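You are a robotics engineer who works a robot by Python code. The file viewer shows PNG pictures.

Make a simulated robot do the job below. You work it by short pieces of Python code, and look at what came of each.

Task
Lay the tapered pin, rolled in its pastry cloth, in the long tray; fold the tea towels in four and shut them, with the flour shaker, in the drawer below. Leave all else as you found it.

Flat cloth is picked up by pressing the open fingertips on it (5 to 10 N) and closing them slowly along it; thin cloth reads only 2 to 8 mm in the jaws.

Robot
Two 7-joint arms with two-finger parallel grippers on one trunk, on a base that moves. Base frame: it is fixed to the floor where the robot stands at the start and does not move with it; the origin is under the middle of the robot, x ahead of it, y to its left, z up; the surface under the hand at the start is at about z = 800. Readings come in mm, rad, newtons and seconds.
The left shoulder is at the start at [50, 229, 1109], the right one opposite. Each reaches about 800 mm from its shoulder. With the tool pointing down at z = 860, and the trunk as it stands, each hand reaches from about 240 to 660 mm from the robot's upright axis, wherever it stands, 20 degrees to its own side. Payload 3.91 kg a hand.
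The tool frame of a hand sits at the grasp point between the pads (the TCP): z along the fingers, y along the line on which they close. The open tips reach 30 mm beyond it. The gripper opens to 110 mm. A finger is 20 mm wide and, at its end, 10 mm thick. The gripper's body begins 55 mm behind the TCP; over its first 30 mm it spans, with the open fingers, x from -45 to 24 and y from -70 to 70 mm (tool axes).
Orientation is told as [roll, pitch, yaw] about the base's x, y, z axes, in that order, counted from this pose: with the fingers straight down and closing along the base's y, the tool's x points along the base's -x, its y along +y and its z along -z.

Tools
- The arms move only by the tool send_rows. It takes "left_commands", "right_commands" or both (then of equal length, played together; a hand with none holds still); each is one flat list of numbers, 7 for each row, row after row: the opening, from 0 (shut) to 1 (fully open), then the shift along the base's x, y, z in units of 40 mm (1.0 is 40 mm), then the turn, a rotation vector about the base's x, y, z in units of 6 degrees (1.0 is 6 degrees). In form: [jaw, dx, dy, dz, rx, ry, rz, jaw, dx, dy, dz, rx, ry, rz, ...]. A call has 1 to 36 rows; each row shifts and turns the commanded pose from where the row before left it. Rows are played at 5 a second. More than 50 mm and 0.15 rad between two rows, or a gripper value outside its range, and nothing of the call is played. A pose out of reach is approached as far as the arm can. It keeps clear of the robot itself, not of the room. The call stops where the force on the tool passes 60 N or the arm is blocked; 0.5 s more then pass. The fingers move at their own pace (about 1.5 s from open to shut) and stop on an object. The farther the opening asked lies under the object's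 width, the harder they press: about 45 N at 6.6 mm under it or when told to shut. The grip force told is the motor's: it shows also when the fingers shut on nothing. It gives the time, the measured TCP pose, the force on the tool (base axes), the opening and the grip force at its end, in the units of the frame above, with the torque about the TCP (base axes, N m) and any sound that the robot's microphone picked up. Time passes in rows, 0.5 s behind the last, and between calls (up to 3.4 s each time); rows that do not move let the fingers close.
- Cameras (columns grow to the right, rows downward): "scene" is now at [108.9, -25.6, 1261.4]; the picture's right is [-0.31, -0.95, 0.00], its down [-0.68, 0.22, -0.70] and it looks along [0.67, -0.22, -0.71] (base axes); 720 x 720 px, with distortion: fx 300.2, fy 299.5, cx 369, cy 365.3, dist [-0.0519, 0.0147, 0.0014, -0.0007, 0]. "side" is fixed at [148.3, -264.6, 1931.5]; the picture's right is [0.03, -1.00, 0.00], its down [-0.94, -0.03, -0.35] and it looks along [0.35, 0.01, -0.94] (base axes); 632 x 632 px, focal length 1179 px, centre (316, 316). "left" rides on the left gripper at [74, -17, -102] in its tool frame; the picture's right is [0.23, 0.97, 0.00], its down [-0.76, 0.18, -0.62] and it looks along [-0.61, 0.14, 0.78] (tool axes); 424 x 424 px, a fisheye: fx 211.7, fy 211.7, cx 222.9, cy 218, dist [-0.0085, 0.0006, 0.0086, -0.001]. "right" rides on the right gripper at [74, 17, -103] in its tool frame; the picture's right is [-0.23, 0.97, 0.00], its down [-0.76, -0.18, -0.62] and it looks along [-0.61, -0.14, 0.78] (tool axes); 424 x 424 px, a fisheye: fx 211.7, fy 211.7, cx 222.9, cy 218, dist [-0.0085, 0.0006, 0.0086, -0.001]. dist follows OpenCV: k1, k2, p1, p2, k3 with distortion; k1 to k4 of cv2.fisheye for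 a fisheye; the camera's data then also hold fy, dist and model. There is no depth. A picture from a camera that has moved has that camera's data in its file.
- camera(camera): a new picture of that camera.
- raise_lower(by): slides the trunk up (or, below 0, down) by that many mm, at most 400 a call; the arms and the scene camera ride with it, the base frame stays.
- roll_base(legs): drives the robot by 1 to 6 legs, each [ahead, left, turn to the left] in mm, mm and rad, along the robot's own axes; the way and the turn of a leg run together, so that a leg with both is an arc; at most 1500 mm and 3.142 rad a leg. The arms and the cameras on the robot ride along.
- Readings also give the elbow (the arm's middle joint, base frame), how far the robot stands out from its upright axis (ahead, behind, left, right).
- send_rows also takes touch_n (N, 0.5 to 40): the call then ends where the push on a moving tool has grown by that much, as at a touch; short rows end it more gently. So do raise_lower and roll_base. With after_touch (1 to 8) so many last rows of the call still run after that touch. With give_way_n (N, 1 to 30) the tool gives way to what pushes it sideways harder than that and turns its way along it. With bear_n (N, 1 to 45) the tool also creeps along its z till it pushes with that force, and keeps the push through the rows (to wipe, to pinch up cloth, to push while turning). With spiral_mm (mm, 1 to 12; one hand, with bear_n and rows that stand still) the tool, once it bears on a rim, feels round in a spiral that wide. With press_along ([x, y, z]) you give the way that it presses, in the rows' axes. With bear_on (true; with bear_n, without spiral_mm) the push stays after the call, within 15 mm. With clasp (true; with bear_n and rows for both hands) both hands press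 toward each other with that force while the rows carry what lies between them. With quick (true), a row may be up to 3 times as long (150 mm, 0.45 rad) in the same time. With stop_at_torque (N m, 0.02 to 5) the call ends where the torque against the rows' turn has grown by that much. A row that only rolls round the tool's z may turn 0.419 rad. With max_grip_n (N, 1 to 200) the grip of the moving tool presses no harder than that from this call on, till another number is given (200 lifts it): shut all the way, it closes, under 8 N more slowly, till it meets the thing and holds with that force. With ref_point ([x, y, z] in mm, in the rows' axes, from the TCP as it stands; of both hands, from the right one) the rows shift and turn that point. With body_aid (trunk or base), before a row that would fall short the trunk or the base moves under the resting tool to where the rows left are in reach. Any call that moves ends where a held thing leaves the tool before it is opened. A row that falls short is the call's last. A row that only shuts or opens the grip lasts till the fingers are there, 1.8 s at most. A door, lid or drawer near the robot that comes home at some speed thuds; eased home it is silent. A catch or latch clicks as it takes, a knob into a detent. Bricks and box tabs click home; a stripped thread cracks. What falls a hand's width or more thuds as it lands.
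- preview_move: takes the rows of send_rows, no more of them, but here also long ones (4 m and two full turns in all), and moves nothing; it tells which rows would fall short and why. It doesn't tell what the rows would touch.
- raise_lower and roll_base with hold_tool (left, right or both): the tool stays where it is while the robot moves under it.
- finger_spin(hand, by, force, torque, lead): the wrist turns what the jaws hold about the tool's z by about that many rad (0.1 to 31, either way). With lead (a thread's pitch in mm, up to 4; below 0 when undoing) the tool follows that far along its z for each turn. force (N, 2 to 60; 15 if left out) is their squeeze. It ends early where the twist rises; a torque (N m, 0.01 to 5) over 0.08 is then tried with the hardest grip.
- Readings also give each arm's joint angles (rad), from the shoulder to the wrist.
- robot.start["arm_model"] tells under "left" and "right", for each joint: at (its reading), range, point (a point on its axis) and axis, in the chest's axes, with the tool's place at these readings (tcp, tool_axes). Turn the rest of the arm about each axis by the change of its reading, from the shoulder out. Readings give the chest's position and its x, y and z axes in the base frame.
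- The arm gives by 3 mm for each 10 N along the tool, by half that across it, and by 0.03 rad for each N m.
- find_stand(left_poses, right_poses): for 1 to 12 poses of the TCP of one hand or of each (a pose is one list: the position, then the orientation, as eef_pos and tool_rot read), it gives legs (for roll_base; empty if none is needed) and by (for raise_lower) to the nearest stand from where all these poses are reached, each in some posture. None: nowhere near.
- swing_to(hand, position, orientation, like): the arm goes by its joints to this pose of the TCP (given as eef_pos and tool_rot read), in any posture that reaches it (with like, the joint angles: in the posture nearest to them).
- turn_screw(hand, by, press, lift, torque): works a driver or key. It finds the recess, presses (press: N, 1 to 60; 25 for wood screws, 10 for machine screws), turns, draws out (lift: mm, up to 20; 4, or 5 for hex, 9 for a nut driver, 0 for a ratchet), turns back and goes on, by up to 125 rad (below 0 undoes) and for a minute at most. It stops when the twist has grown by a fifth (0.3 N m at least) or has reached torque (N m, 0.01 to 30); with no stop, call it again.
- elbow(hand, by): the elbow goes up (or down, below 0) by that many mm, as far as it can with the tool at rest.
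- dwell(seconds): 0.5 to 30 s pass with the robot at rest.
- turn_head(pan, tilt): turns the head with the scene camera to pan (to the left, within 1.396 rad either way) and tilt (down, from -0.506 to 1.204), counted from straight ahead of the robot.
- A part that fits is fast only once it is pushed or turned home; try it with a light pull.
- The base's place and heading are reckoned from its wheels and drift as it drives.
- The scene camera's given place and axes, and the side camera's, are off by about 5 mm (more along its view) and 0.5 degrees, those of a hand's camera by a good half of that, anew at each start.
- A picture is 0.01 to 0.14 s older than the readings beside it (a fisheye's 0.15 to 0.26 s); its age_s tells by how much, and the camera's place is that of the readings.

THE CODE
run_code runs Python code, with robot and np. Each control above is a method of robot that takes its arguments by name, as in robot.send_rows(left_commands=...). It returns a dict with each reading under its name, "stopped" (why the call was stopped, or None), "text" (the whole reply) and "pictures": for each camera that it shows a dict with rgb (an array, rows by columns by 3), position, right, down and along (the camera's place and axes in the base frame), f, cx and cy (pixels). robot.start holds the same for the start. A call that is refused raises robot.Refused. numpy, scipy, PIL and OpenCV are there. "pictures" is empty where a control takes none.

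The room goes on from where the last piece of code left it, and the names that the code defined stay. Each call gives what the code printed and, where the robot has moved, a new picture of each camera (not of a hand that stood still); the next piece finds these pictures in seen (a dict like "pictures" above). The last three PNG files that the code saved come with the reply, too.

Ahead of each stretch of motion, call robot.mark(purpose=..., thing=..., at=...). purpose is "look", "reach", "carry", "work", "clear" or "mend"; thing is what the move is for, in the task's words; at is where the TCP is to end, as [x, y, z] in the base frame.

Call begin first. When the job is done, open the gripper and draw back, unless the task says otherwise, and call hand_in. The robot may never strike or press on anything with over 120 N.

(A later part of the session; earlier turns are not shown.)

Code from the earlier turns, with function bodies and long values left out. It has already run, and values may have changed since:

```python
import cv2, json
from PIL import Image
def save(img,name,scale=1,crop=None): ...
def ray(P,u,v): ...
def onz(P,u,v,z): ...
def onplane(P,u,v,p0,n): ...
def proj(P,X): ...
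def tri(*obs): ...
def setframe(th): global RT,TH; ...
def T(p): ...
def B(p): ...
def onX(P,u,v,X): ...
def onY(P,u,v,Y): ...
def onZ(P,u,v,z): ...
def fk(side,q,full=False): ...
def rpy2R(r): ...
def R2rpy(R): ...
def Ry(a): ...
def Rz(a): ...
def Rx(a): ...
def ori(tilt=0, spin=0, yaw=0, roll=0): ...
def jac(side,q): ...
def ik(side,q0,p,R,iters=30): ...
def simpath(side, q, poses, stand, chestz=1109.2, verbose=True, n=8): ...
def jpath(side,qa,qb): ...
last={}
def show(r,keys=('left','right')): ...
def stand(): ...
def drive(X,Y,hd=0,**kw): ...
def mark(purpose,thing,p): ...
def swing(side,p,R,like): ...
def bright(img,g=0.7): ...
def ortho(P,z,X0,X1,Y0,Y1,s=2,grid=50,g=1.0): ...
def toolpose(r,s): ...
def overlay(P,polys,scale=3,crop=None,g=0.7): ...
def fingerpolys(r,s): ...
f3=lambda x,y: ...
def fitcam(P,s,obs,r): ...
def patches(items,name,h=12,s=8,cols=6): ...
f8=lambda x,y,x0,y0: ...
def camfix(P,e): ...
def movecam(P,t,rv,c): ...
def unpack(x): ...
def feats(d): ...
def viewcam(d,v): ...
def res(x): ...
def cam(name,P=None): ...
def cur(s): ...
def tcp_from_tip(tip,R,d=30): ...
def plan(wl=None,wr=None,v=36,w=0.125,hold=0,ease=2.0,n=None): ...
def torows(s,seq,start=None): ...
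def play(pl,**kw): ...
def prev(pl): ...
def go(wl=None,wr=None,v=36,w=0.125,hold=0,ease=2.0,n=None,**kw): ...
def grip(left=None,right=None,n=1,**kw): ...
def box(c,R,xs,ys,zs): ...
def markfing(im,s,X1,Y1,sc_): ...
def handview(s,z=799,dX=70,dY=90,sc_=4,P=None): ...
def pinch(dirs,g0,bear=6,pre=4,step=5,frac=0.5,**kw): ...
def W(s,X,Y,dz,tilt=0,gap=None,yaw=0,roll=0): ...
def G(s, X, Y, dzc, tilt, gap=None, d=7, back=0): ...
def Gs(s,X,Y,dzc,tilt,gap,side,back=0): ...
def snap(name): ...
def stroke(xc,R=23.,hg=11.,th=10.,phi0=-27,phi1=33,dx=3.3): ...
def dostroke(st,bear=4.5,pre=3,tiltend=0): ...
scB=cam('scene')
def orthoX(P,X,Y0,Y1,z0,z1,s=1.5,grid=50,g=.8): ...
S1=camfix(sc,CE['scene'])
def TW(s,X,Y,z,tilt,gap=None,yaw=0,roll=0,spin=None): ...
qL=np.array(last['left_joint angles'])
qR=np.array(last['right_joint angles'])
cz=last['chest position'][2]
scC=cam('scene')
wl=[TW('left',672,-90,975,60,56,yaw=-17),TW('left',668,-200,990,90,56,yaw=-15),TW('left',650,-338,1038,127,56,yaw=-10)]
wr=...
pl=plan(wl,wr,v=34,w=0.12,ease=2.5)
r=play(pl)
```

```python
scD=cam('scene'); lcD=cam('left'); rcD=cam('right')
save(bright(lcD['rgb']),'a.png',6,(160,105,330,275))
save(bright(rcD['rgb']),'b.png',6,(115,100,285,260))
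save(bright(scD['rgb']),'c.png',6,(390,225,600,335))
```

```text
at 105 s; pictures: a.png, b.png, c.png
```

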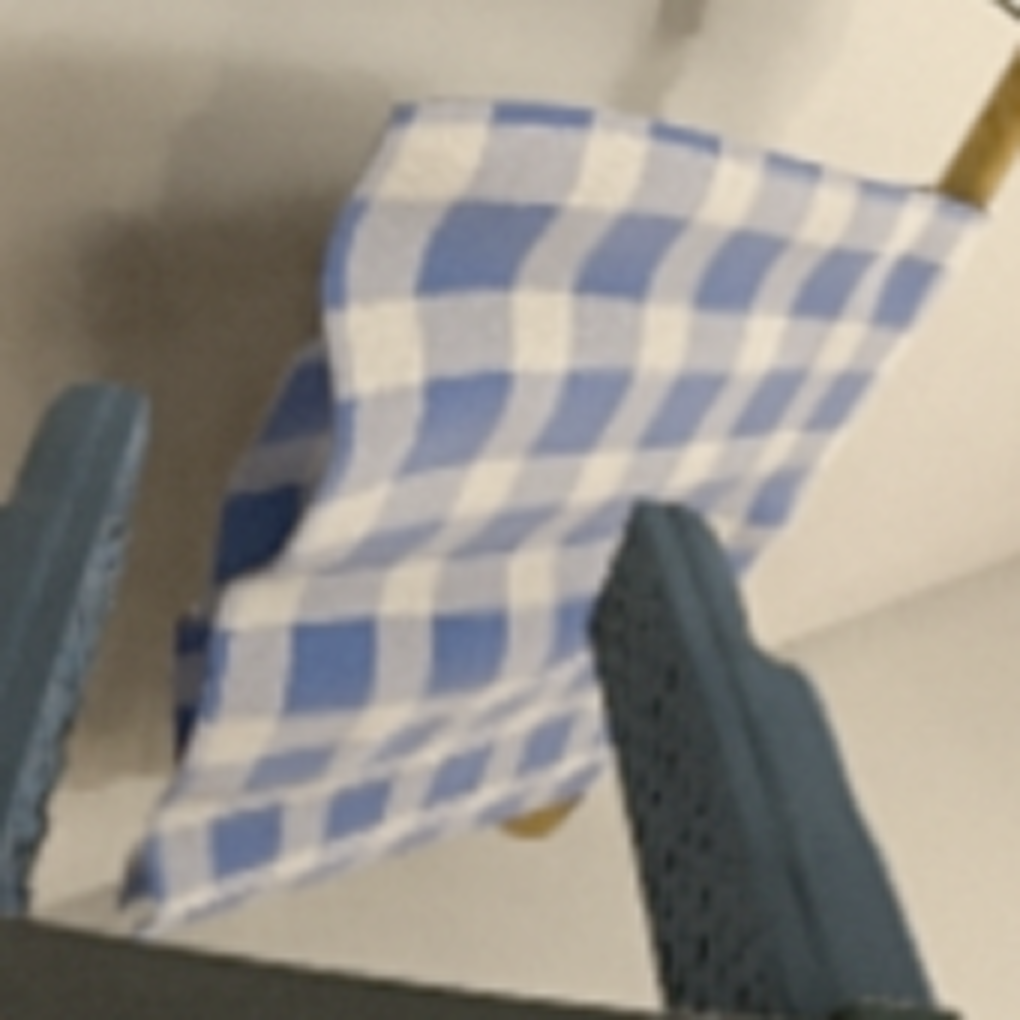

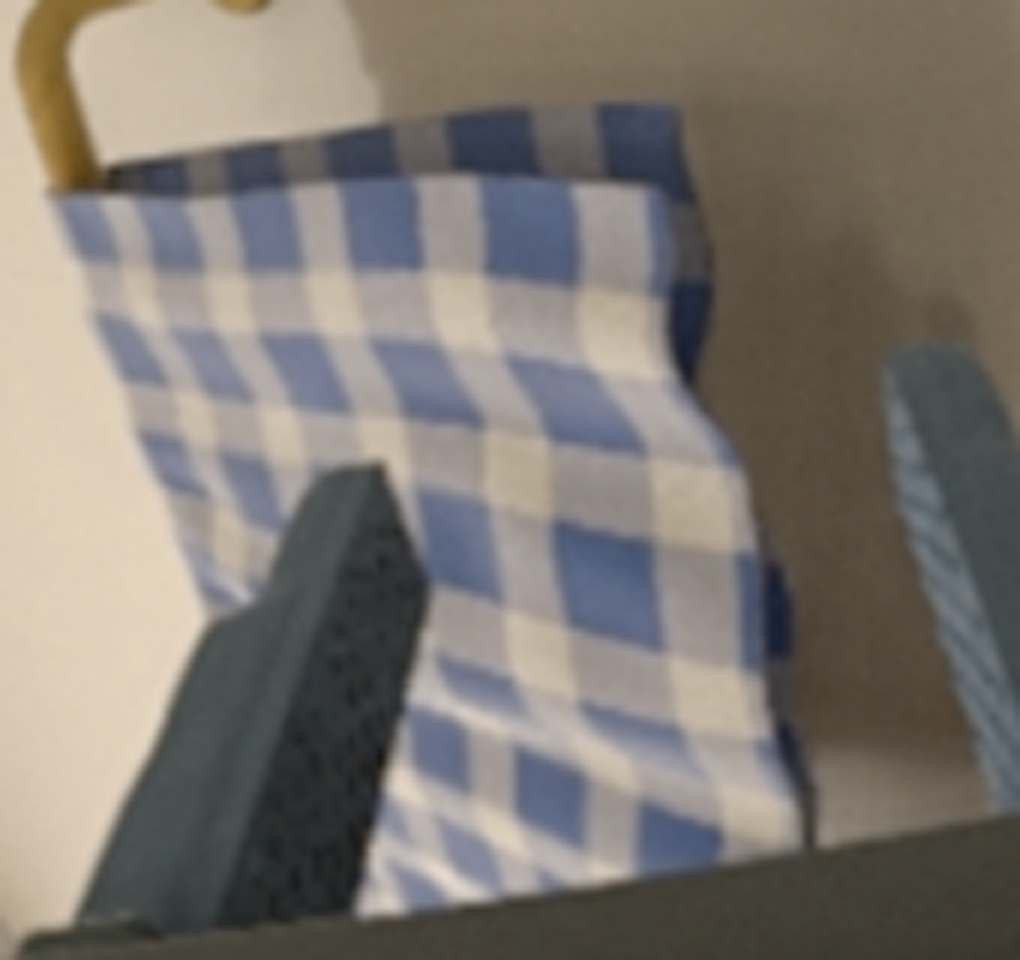

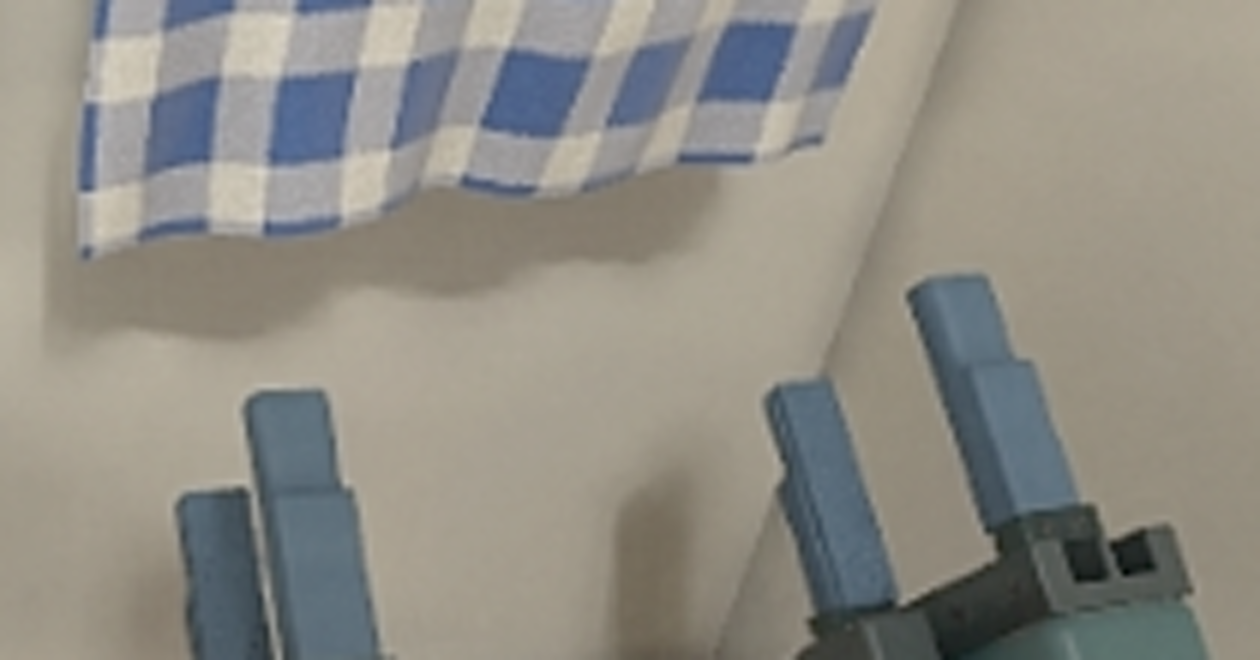

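```python
def px(x,y,s,x0,y0): return (x0+(x+.5)/s-.5,y0+(y+.5)/s-.5)
def tipedge(s,upper=True):
    p,R=toolpose(last,s); sg=(1 if s=='left' else -1)*(1 if upper else -1)
    return p+R@np.array([0,sg*(last[s+'_finger_gap']/2+4),30])
offL=np.array(px(287,390,6,390,225))-proj(scD,tipedge('left'))[0]; offR=np.array(px(950,277,6,390,225))-proj(scD,tipedge('right'))[0]
print(offL,offR)
def tr2(Ph,uvh,uvs,off): X,e=tri((Ph,*uvh),(scD,*(np.array(uvs)-off))); return T(X),e
print('BL',tr2(lcD,px(397,103,6,160,105),px(82,262,6,390,225),offL))
print('hem 23mm',tr2(lcD,px(350,200,6,160,105),px(140,242,6,390,225),offL))
print('hem 45mm',tr2(lcD,px(326,310,6,160,105),px(208,233,6,390,225),offL))
print('BR',tr2(rcD,px(662,186,6,115,100),px(822,143,6,390,225),offR))
print('hem 20mm',tr2(rcD,px(669,290,6,115,100),px(787,152,6,390,225),offR))
print('hem 40mm',tr2(rcD,px(680,380,6,115,100),px(755,163,6,390,225),offR))
print('back BR',[onX(rcD,*px(679,105,6,115,100),X) for X in(715,720,725,730)])
```

```text
[2.3 0.4] [ 5.5 -3.1]
BL (array([ 705.9, -310.6, 1069.5]), [0.9, 0.9])
hem 23mm (array([ 709.8, -329.9, 1071.3]), [1.1, 1.1])
hem 45mm (array([ 707.2, -349.6, 1072.5]), [1.1, 1.1])
BR (array([ 708.9, -559.5, 1072.9]), [2.9, 2.9])
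hem 20mm (array([ 705.4, -542.8, 1072.9]), [2.6, 2.6])
hem 40mm (array([ 702.3, -528.1, 1072. ]), [2.3, 2.3])
back BR [array([ 715. , -573.5, 1074. ]), array([ 720. , -572.6, 1077.9]), array([ 725. , -571.7, 1081.8]), array([ 730. , -570.7, 1085.7])]
at 105 s; pictures: none, as the robot has not moved
```

```python
wl=[TW('left',680,-333,1063,133,50,yaw=-8),TW('left',708,-333,1093,135,50,yaw=-6)]
wr=[TW('right',677,-538,1064,133,50,yaw=-2),TW('right',704.5,-538,1094,135,50,yaw=0)]
mark("reach","blue tea towel",wr[-1][0])
pl=plan(wl,wr,v=16,ease=1.5); prev(pl); r=play(pl)
```

```text
preview 7 rows: every row is in reach
t 106.6 stopped: None
left tcp [ 686.6 -330.3 1071.7] tip [ 707.8 -332.6 1092.9] z [0.7, -0.08, 0.71] F [ 0.5 -0.1  0.4] gap 51.4 grip 0.0 q [1.27, -0.18, -1.76, 1.02, -0.98, -1.68, 0.27] elb [ 531.  -28. 1021.]
right tcp [ 683.4 -538.  1073.4] tip [ 704.6 -538.  1094.6] z [0.71, 0.0, 0.71] F [-0.1 -0.  -0.5] gap 50.0 grip 0.0 q [1.03, 0.83, -1.29, 1.34, -1.75, -1.0, 1.36] elb [ 258. -570. 1005.]
  >> left joints allow a turn about the tool's z of: [3.665, -2.793]
  >> right joints allow a turn about the tool's z of: [1.571, -4.363]
at 107 s; pictures: scene, right, left, side
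```

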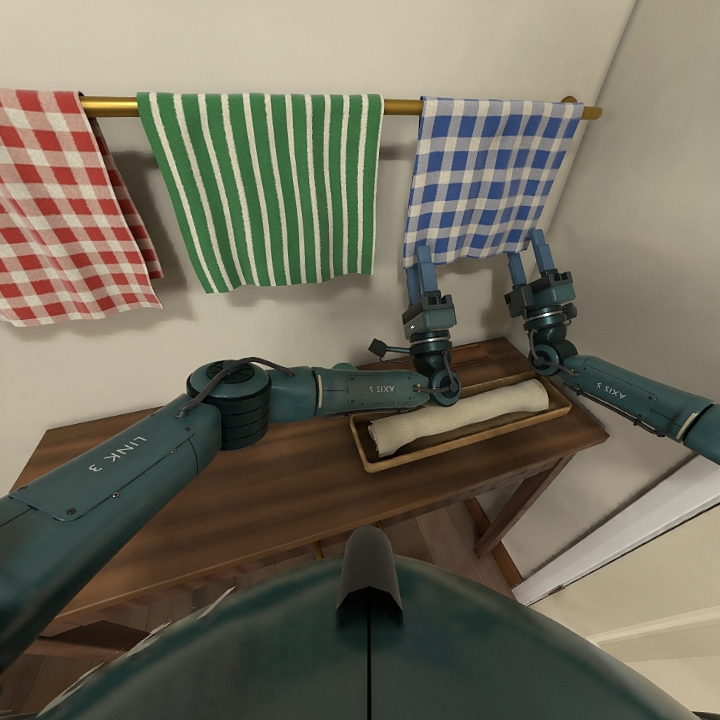

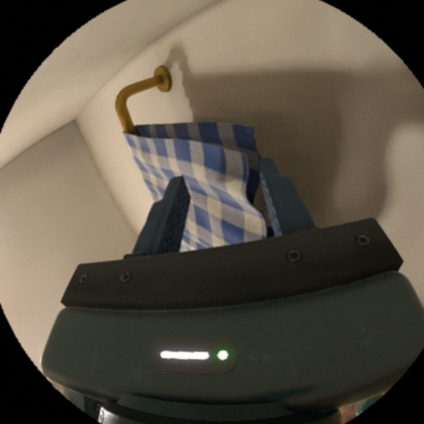

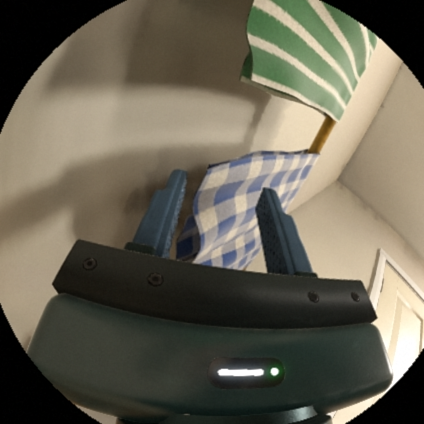

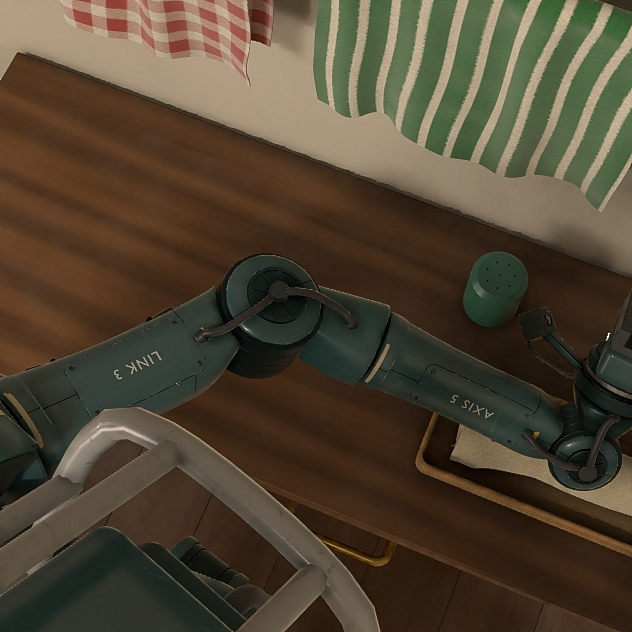

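```python
def hands(name='a.png',s=5,box=(120,110,330,280)):
    x0,y0,x1,y1=box
    Image.fromarray(np.hstack([cv2.resize(bright(seen[h]['rgb'])[y0:y1,x0:x1],None,fx=s,fy=s,interpolation=cv2.INTER_CUBIC) for h in('left','right')])).save(name)
hands(s=4.5)
save(bright(seen['scene']['rgb']),'c.png',6,(390,205,600,305))
```

```text
at 107 s; pictures: a.png, c.png
```

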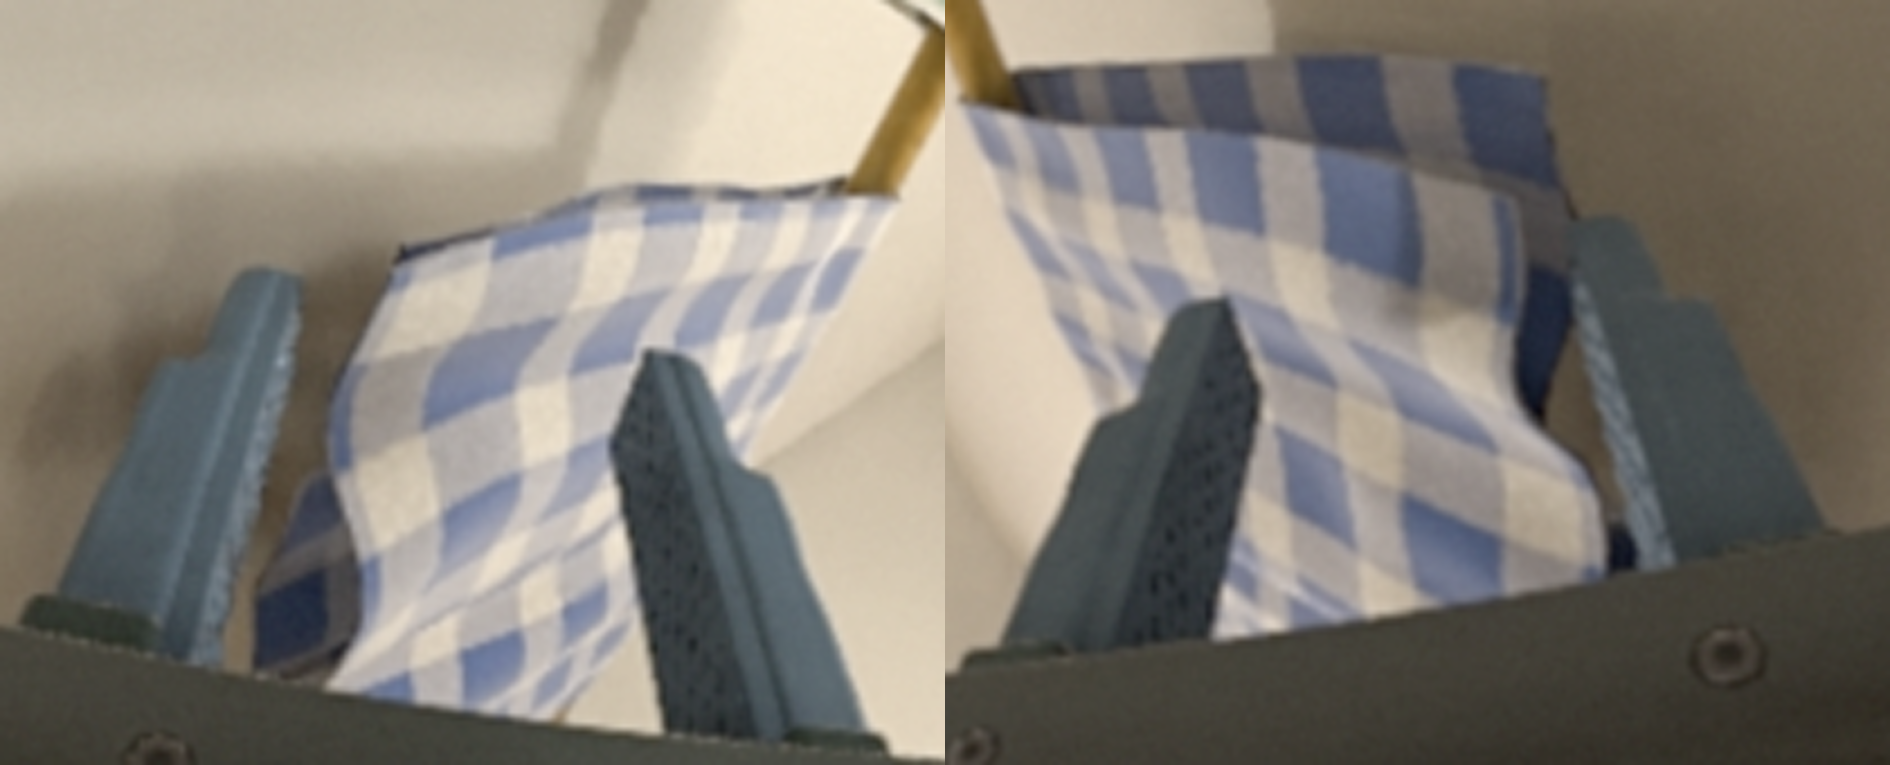

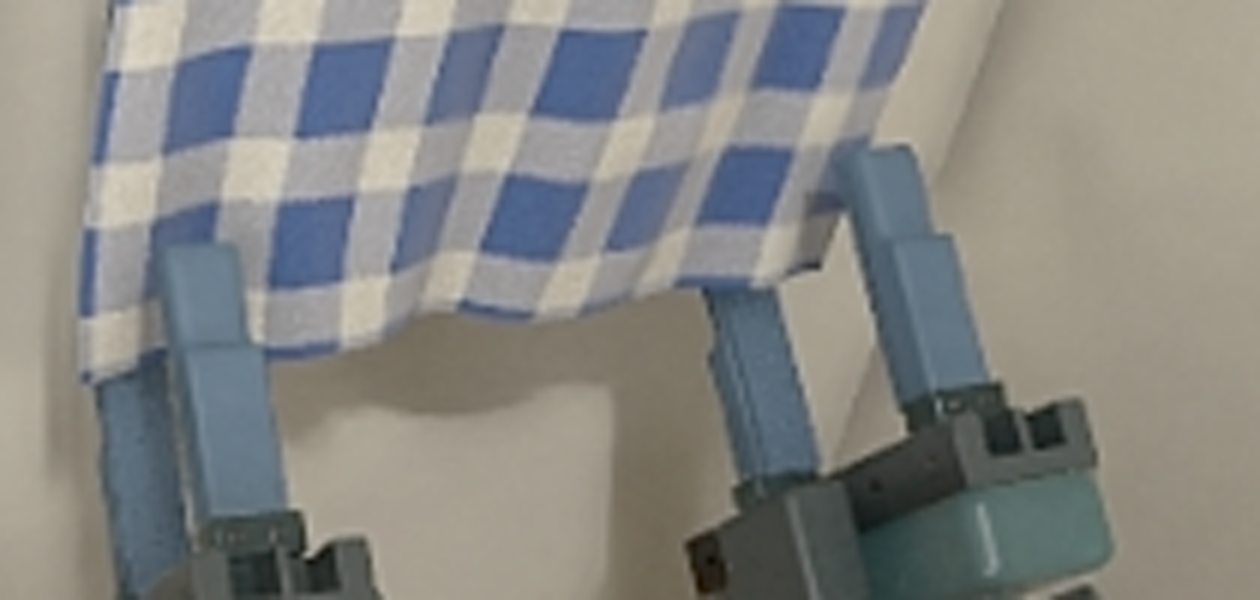

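```python
r=grip(0,0,n=2,max_grip_n=25)
snap('left'); snap('right'); hands(s=4.5)
```

```text
t 109.6 stopped: None
left tcp [ 686.4 -330.2 1072.2] tip [ 707.5 -332.5 1093.4] z [0.7, -0.08, 0.71] F [ 0.4 -0.   0.2] gap 1.9 grip 27.3 q [1.27, -0.18, -1.76, 1.02, -0.98, -1.68, 0.27] elb [ 532.  -27. 1021.]
right tcp [ 683.3 -537.8 1073.8] tip [ 704.5 -537.8 1095.1] z [0.71, 0.0, 0.71] F [-0.   0.1  1.5] gap 2.6 grip 27.3 q [1.03, 0.83, -1.29, 1.34, -1.75, -1.0, 1.36] elb [ 258. -570. 1005.]
  >> left joints allow a turn about the tool's z of: [3.665, -2.793]
  >> right joints allow a turn about the tool's z of: [1.571, -4.363]
at 110 s; pictures: scene, right, left, side, a.png
```

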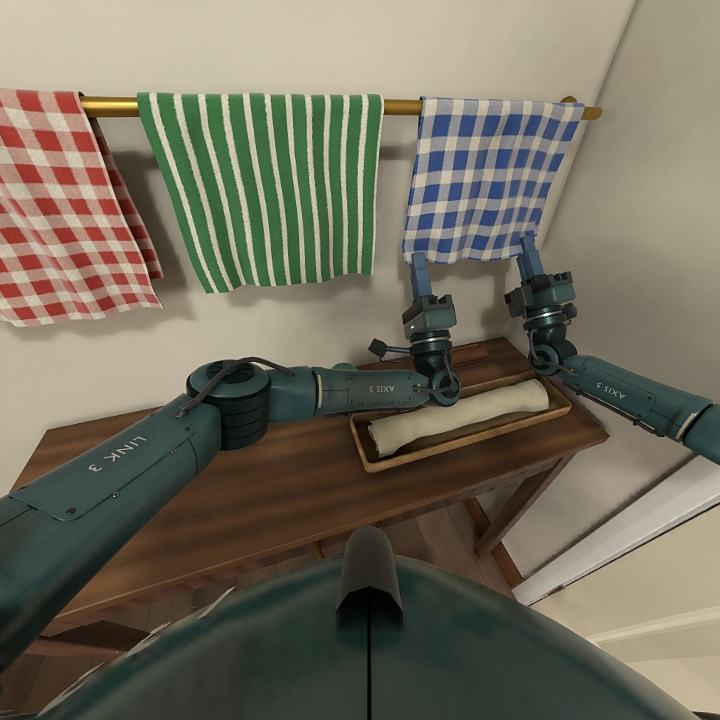

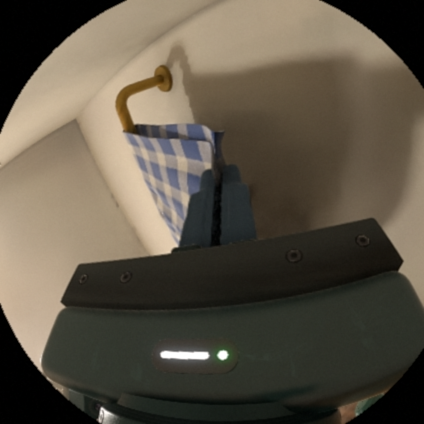

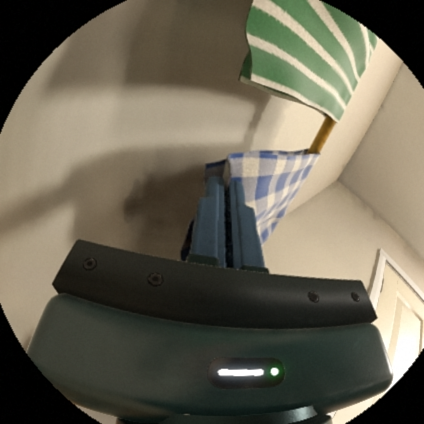

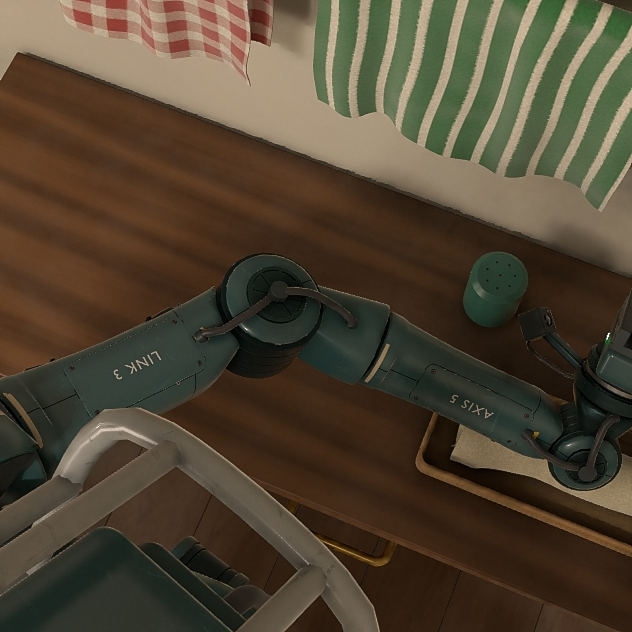

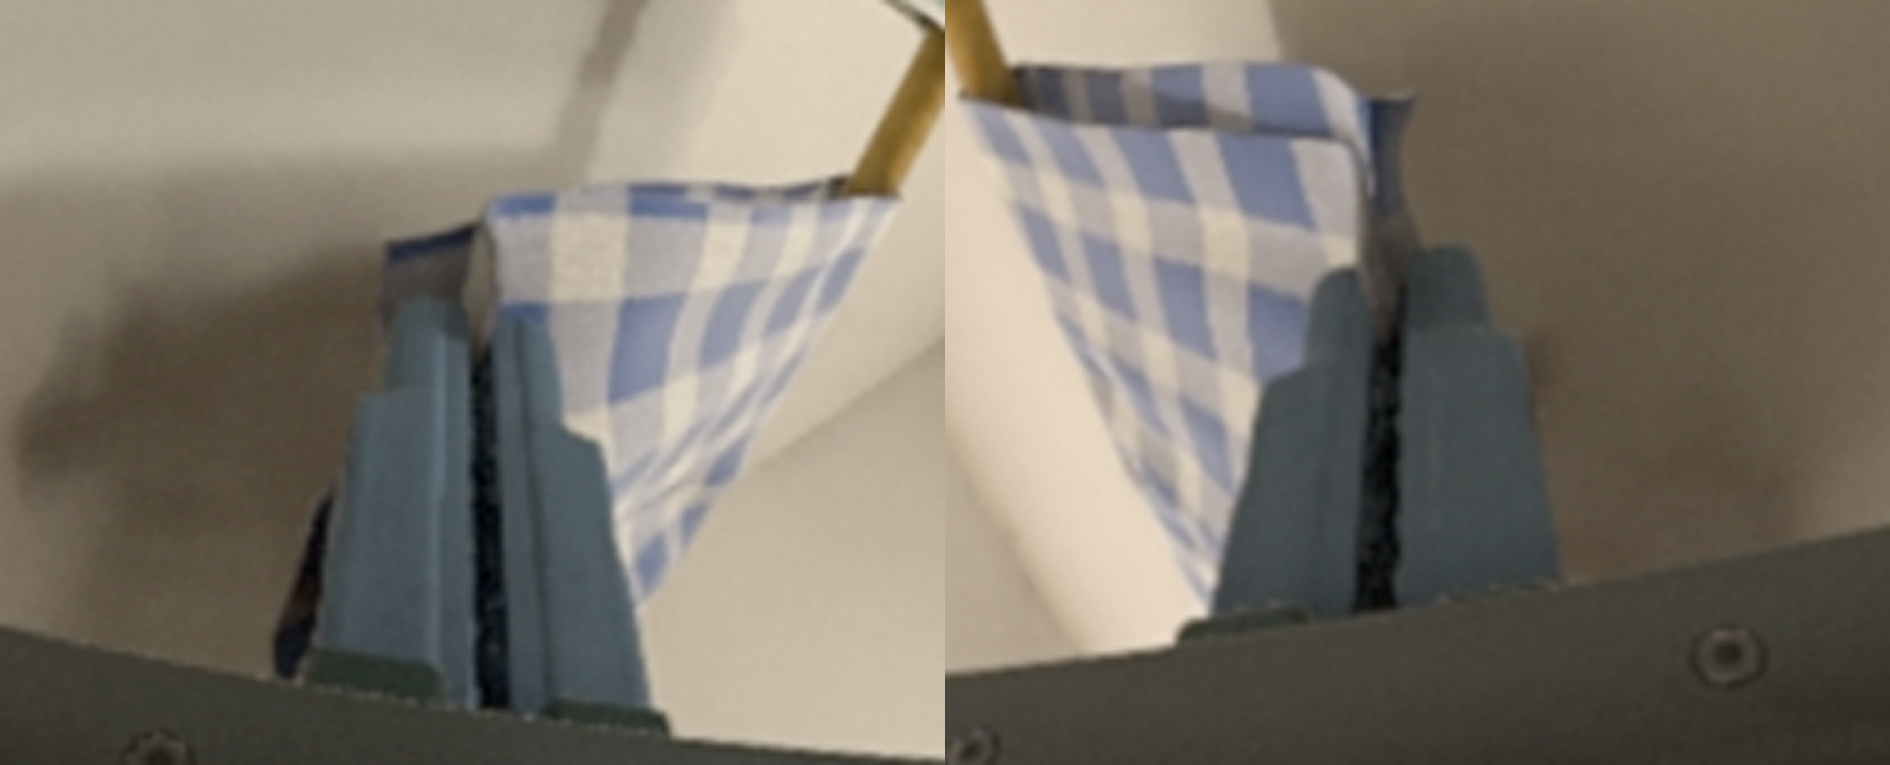

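```python
wl=[TW('left',665,-333,1108,135,yaw=-6)]; wr=[TW('right',663,-538,1109,135)]
mark("carry","blue tea towel",wr[-1][0])
r=go(wl,wr,v=14,ease=1.5)
snap('left'); snap('right'); hands(s=4.5)
save(bright(snap('scene')['rgb']),'c.png',4,(380,80,620,320))
```

```text
t 111.1 stopped: None
left tcp [ 644.5 -330.8 1086.1] tip [ 665.6 -332.9 1107.3] z [0.71, -0.07, 0.71] F [ 0.5 -0.   0.1] gap 1.9 grip 26.9 q [1.28, -0.17, -1.75, 1.18, -0.99, -1.76, 0.13] elb [ 533.  -25. 1024.]
right tcp [ 641.9 -537.9 1087. ] tip [ 663.1 -538.  1108.2] z [0.71, -0.0, 0.71] F [-0.2  0.2 -0.6] gap 2.6 grip 27.6 q [0.98, 0.97, -1.25, 1.55, -1.68, -1.0, 1.29] elb [ 217. -588. 1014.]
  >> left joints allow a turn about the tool's z of: [3.491, -2.967]
  >> right joints allow a turn about the tool's z of: [1.571, -4.363]
at 111 s; pictures: scene, right, left, side, a.png, c.png
```

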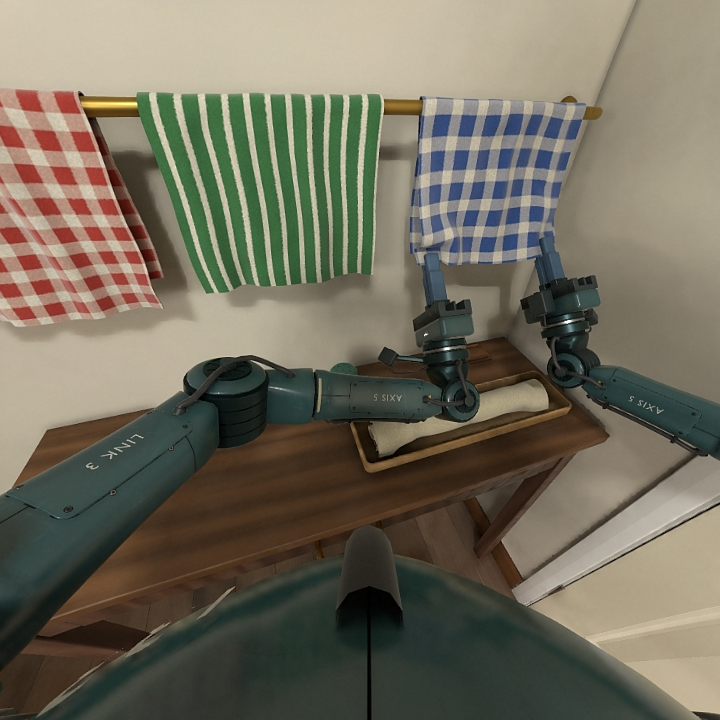

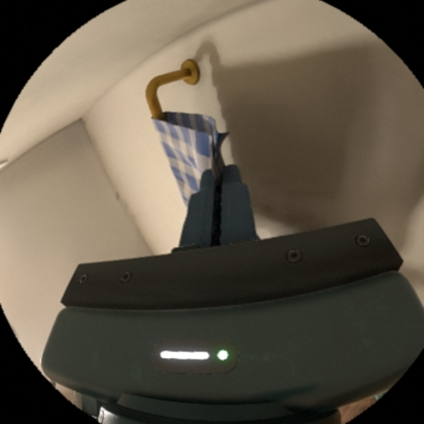

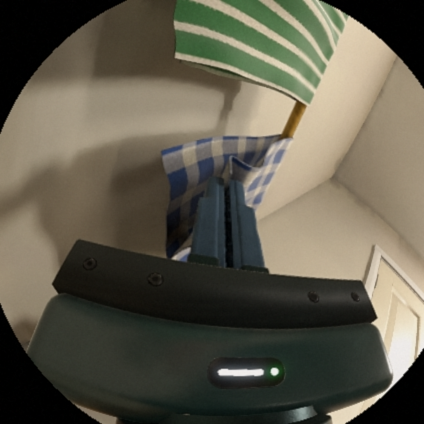

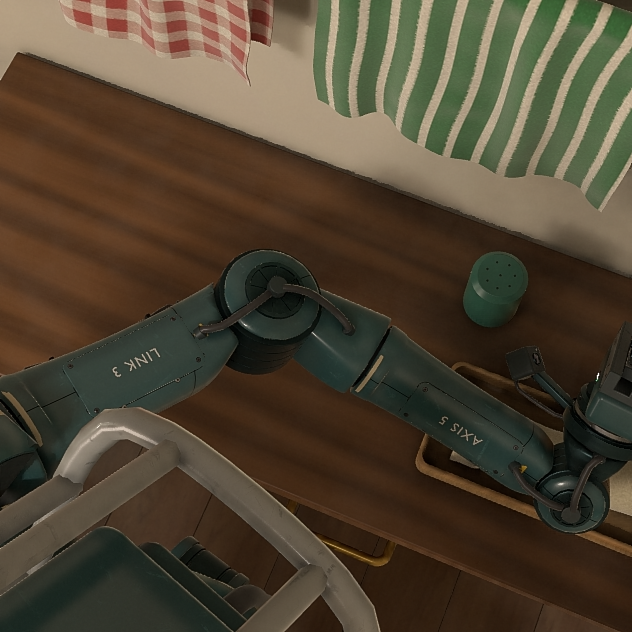

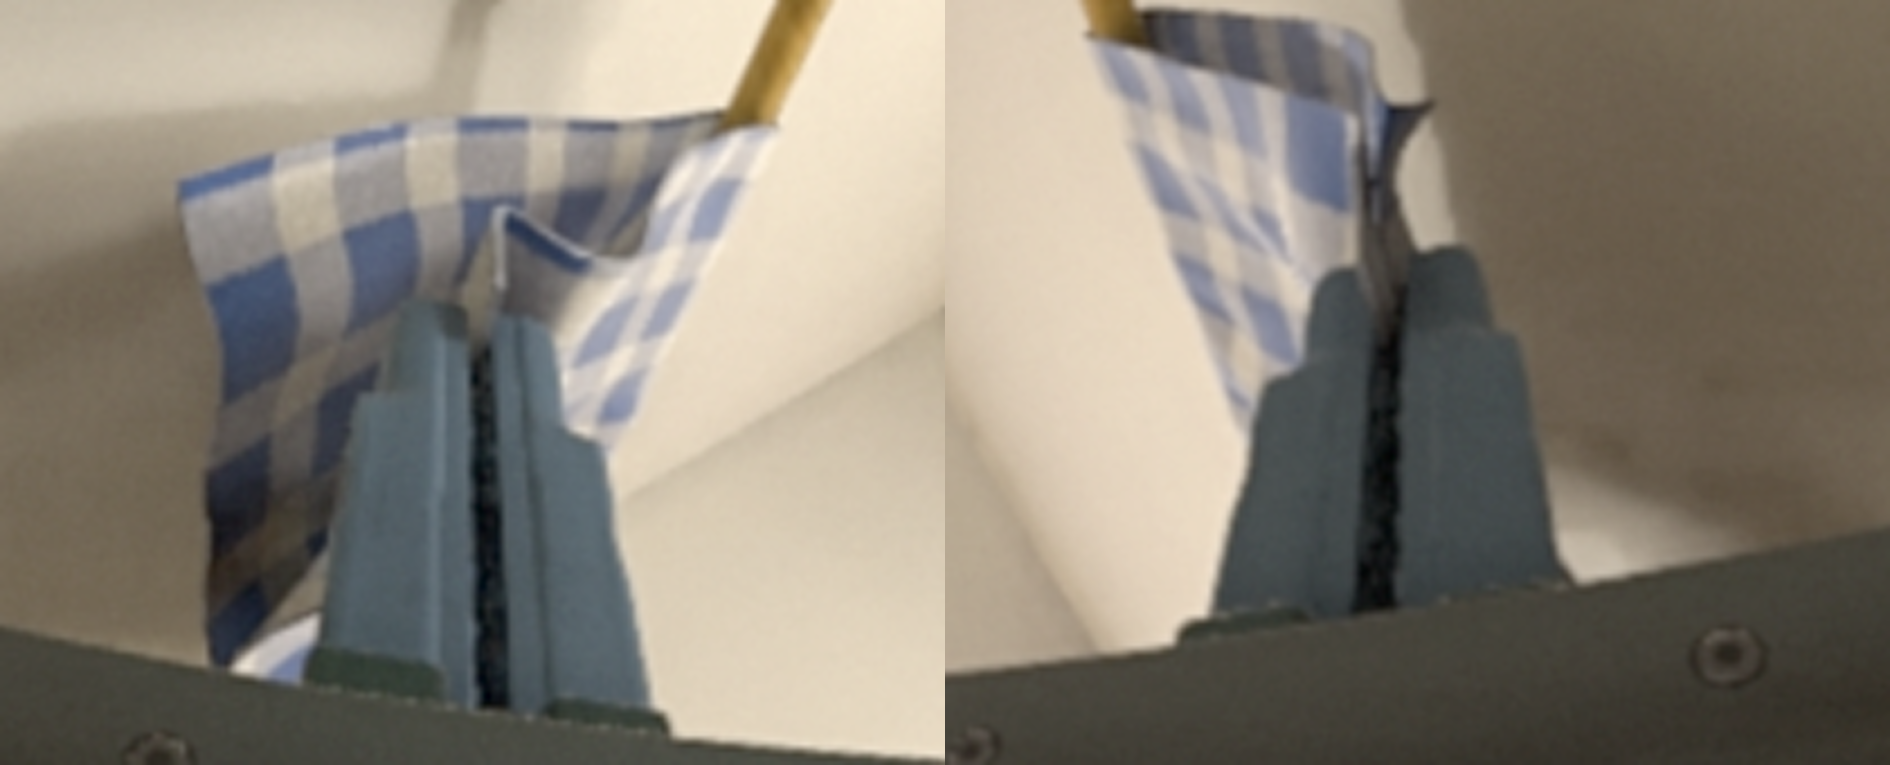

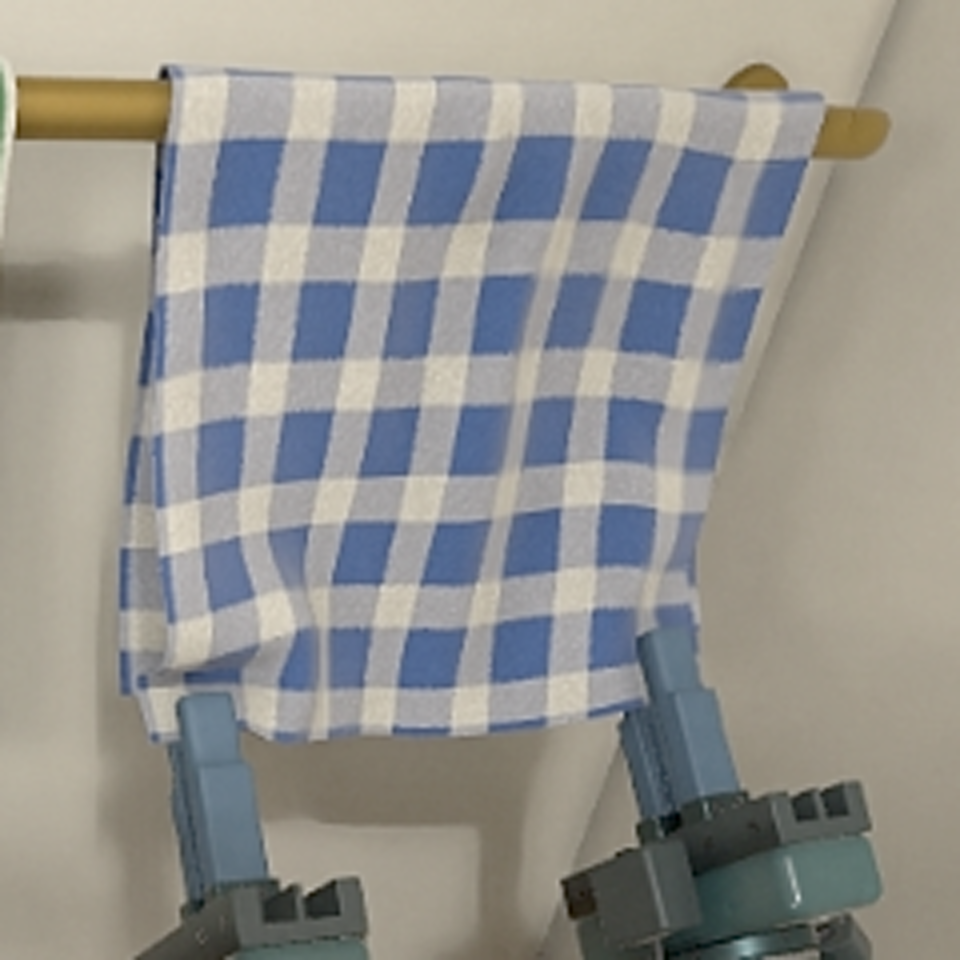

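```python
wr=[TW('right',664,-538,1100,135,44),TW('right',664,-538,1062,135,44)]
mark("mend","blue tea towel",wr[-1][0])
r=grip(right=30)
r=go(wr=wr,v=14,ease=1.5,hold=2)
snap('left'); snap('right'); hands(s=4.5,box=(110,90,320,280))
save(bright(snap('scene')['rgb']),'c.png',4,(380,80,620,320))
```

```text
t 112.2 stopped: None
right tcp [ 642.  -537.9 1087. ] tip [ 663.2 -538.  1108.2] z [0.71, -0.0, 0.71] F [-0.2  0.  -0.7] gap 29.6 grip 0.1 q [0.98, 0.97, -1.25, 1.55, -1.68, -1.0, 1.29] elb [ 217. -588. 1014.]
  >> right joints allow a turn about the tool's z of: [1.571, -4.363]
t 113.8 stopped: None
right tcp [ 642.3 -537.9 1041.3] tip [ 663.6 -537.8 1062.4] z [0.71, 0.0, 0.7] F [-0.4  0.   0.1] gap 43.7 grip 0.1 q [0.95, 0.93, -1.33, 1.46, -1.74, -1.1, 1.33] elb [ 226. -581. 1001.]
  >> right joints allow a turn about the tool's z of: [1.571, -4.363]
at 115 s; pictures: scene, right, side, a.png, c.png
```

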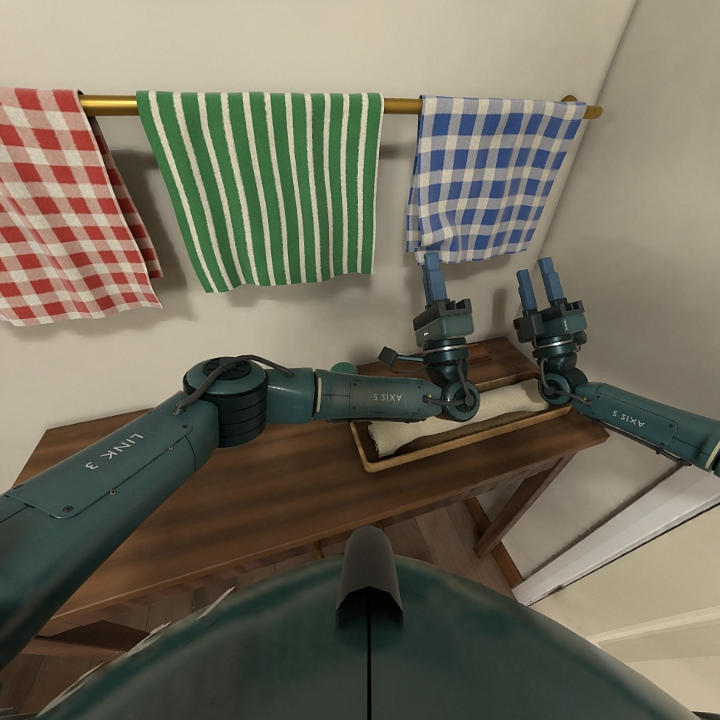

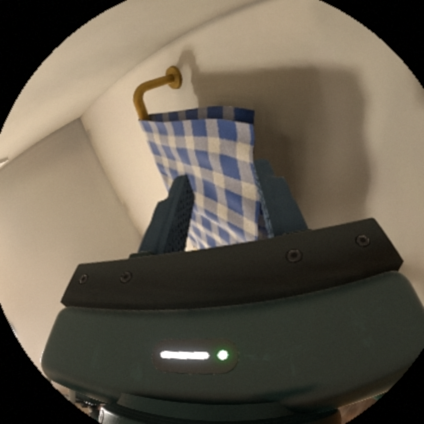

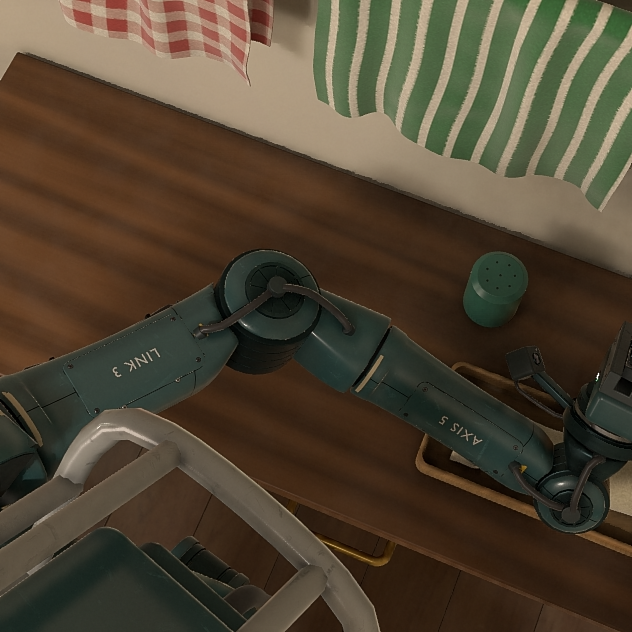

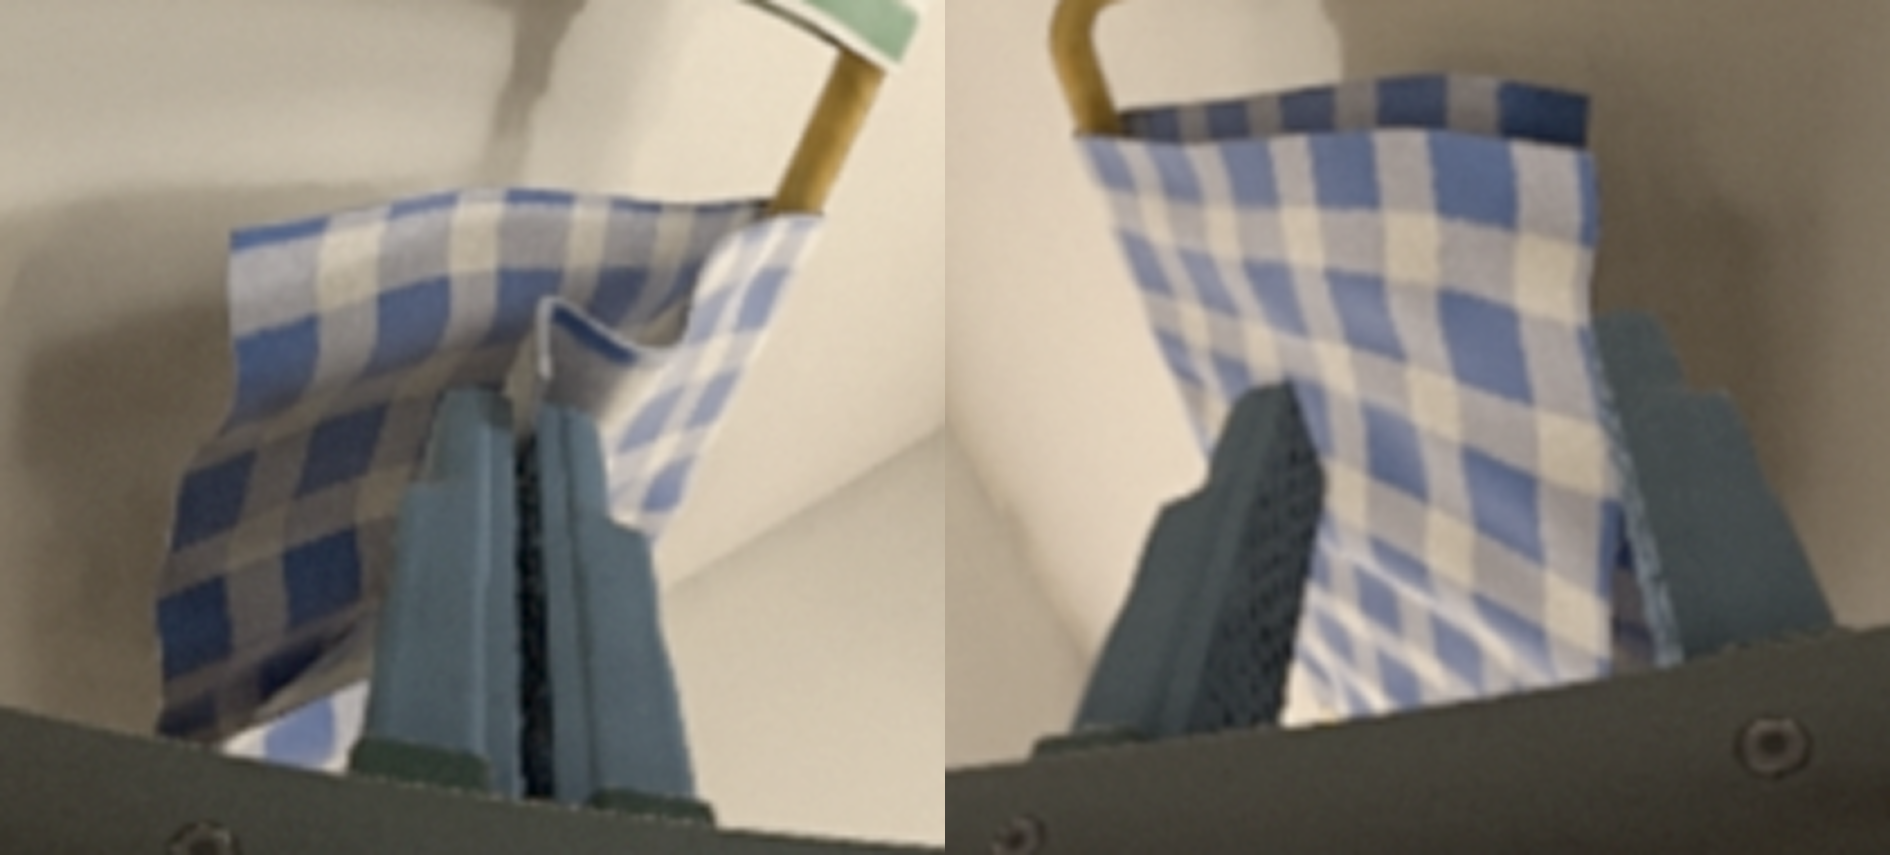

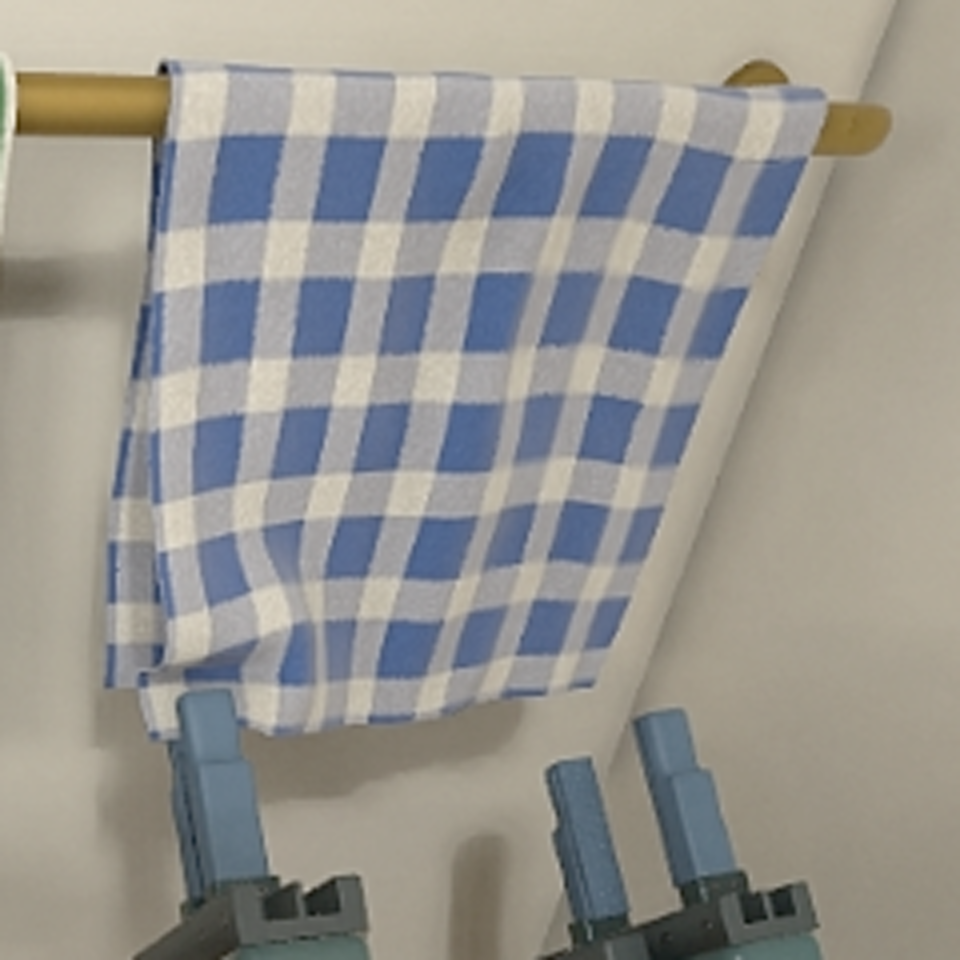

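```python
scD=cam('scene'); lcE=cam('left'); rcE=cam('right')
offR=np.array(px(662,710,4,380,80))-proj(scD,tipedge('right'))[0]; offL=np.array(px(207,691,4,380,80))-proj(scD,tipedge('left'))[0]; print(offR,offL)
h=lambda x,y:px(x-945,y,4.5,110,90)
print('front BR',tr2(rcE,h(1592,152),px(594,686,4,380,80),offR))
print('front 20',tr2(rcE,h(1596,243),px(572,688,4,380,80),offR))
print('front 40',tr2(rcE,h(1590,320),px(552,692,4,380,80),offR))
print('back BL',tr2(lcE,px(231,232,4.5,110,90),px(106,688,4,380,80),offL))
for z in(1076,1080,1084): print(z,'back BR',onZ(rcE,*h(1589,95),z),onZ(rcE,*h(1588,148),z),'before',onZ(rcD,*px(679,105,6,115,100),z),onZ(rcD,*px(697,205,6,115,100),z),onZ(rcD,*px(712,283,6,115,100),z))
Image.fromarray(np.vstack([ortho(rcE,1080,660,760,-600,-300,4,grid=20,g=.7),ortho(lcE,1082,660,760,-600,-300,4,grid=20,g=.7)])).save('a.png')
```

```text
[ 6.5 -3.7] [3.  0.7]
front BR (array([ 710.6, -563.4, 1064.6]), [0.9, 0.9])
front 20 (array([ 708. , -547. , 1065.9]), [0.2, 0.2])
front 40 (array([ 704.3, -532.5, 1067. ]), [0.5, 0.5])
back BL (array([ 725.7, -321. , 1090.3]), [0.7, 0.7])
1076 back BR [ 725.5 -570.8 1076. ] [ 722.3 -560.8 1076. ] before [ 717.6 -573.  1076. ] [ 717.4 -555.4 1076. ] [ 717.7 -541.2 1076. ]
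1080 back BR [ 730.4 -569.6 1080. ] [ 727.1 -559.2 1080. ] before [ 722.7 -572.1 1080. ] [ 722.5 -554.  1080. ] [ 722.8 -539.3 1080. ]
1084 back BR [ 735.3 -568.4 1084. ] [ 731.9 -557.7 1084. ] before [ 727.8 -571.1 1084. ] [ 727.6 -552.5 1084. ] [ 727.9 -537.4 1084. ]
at 115 s; pictures: a.png
```

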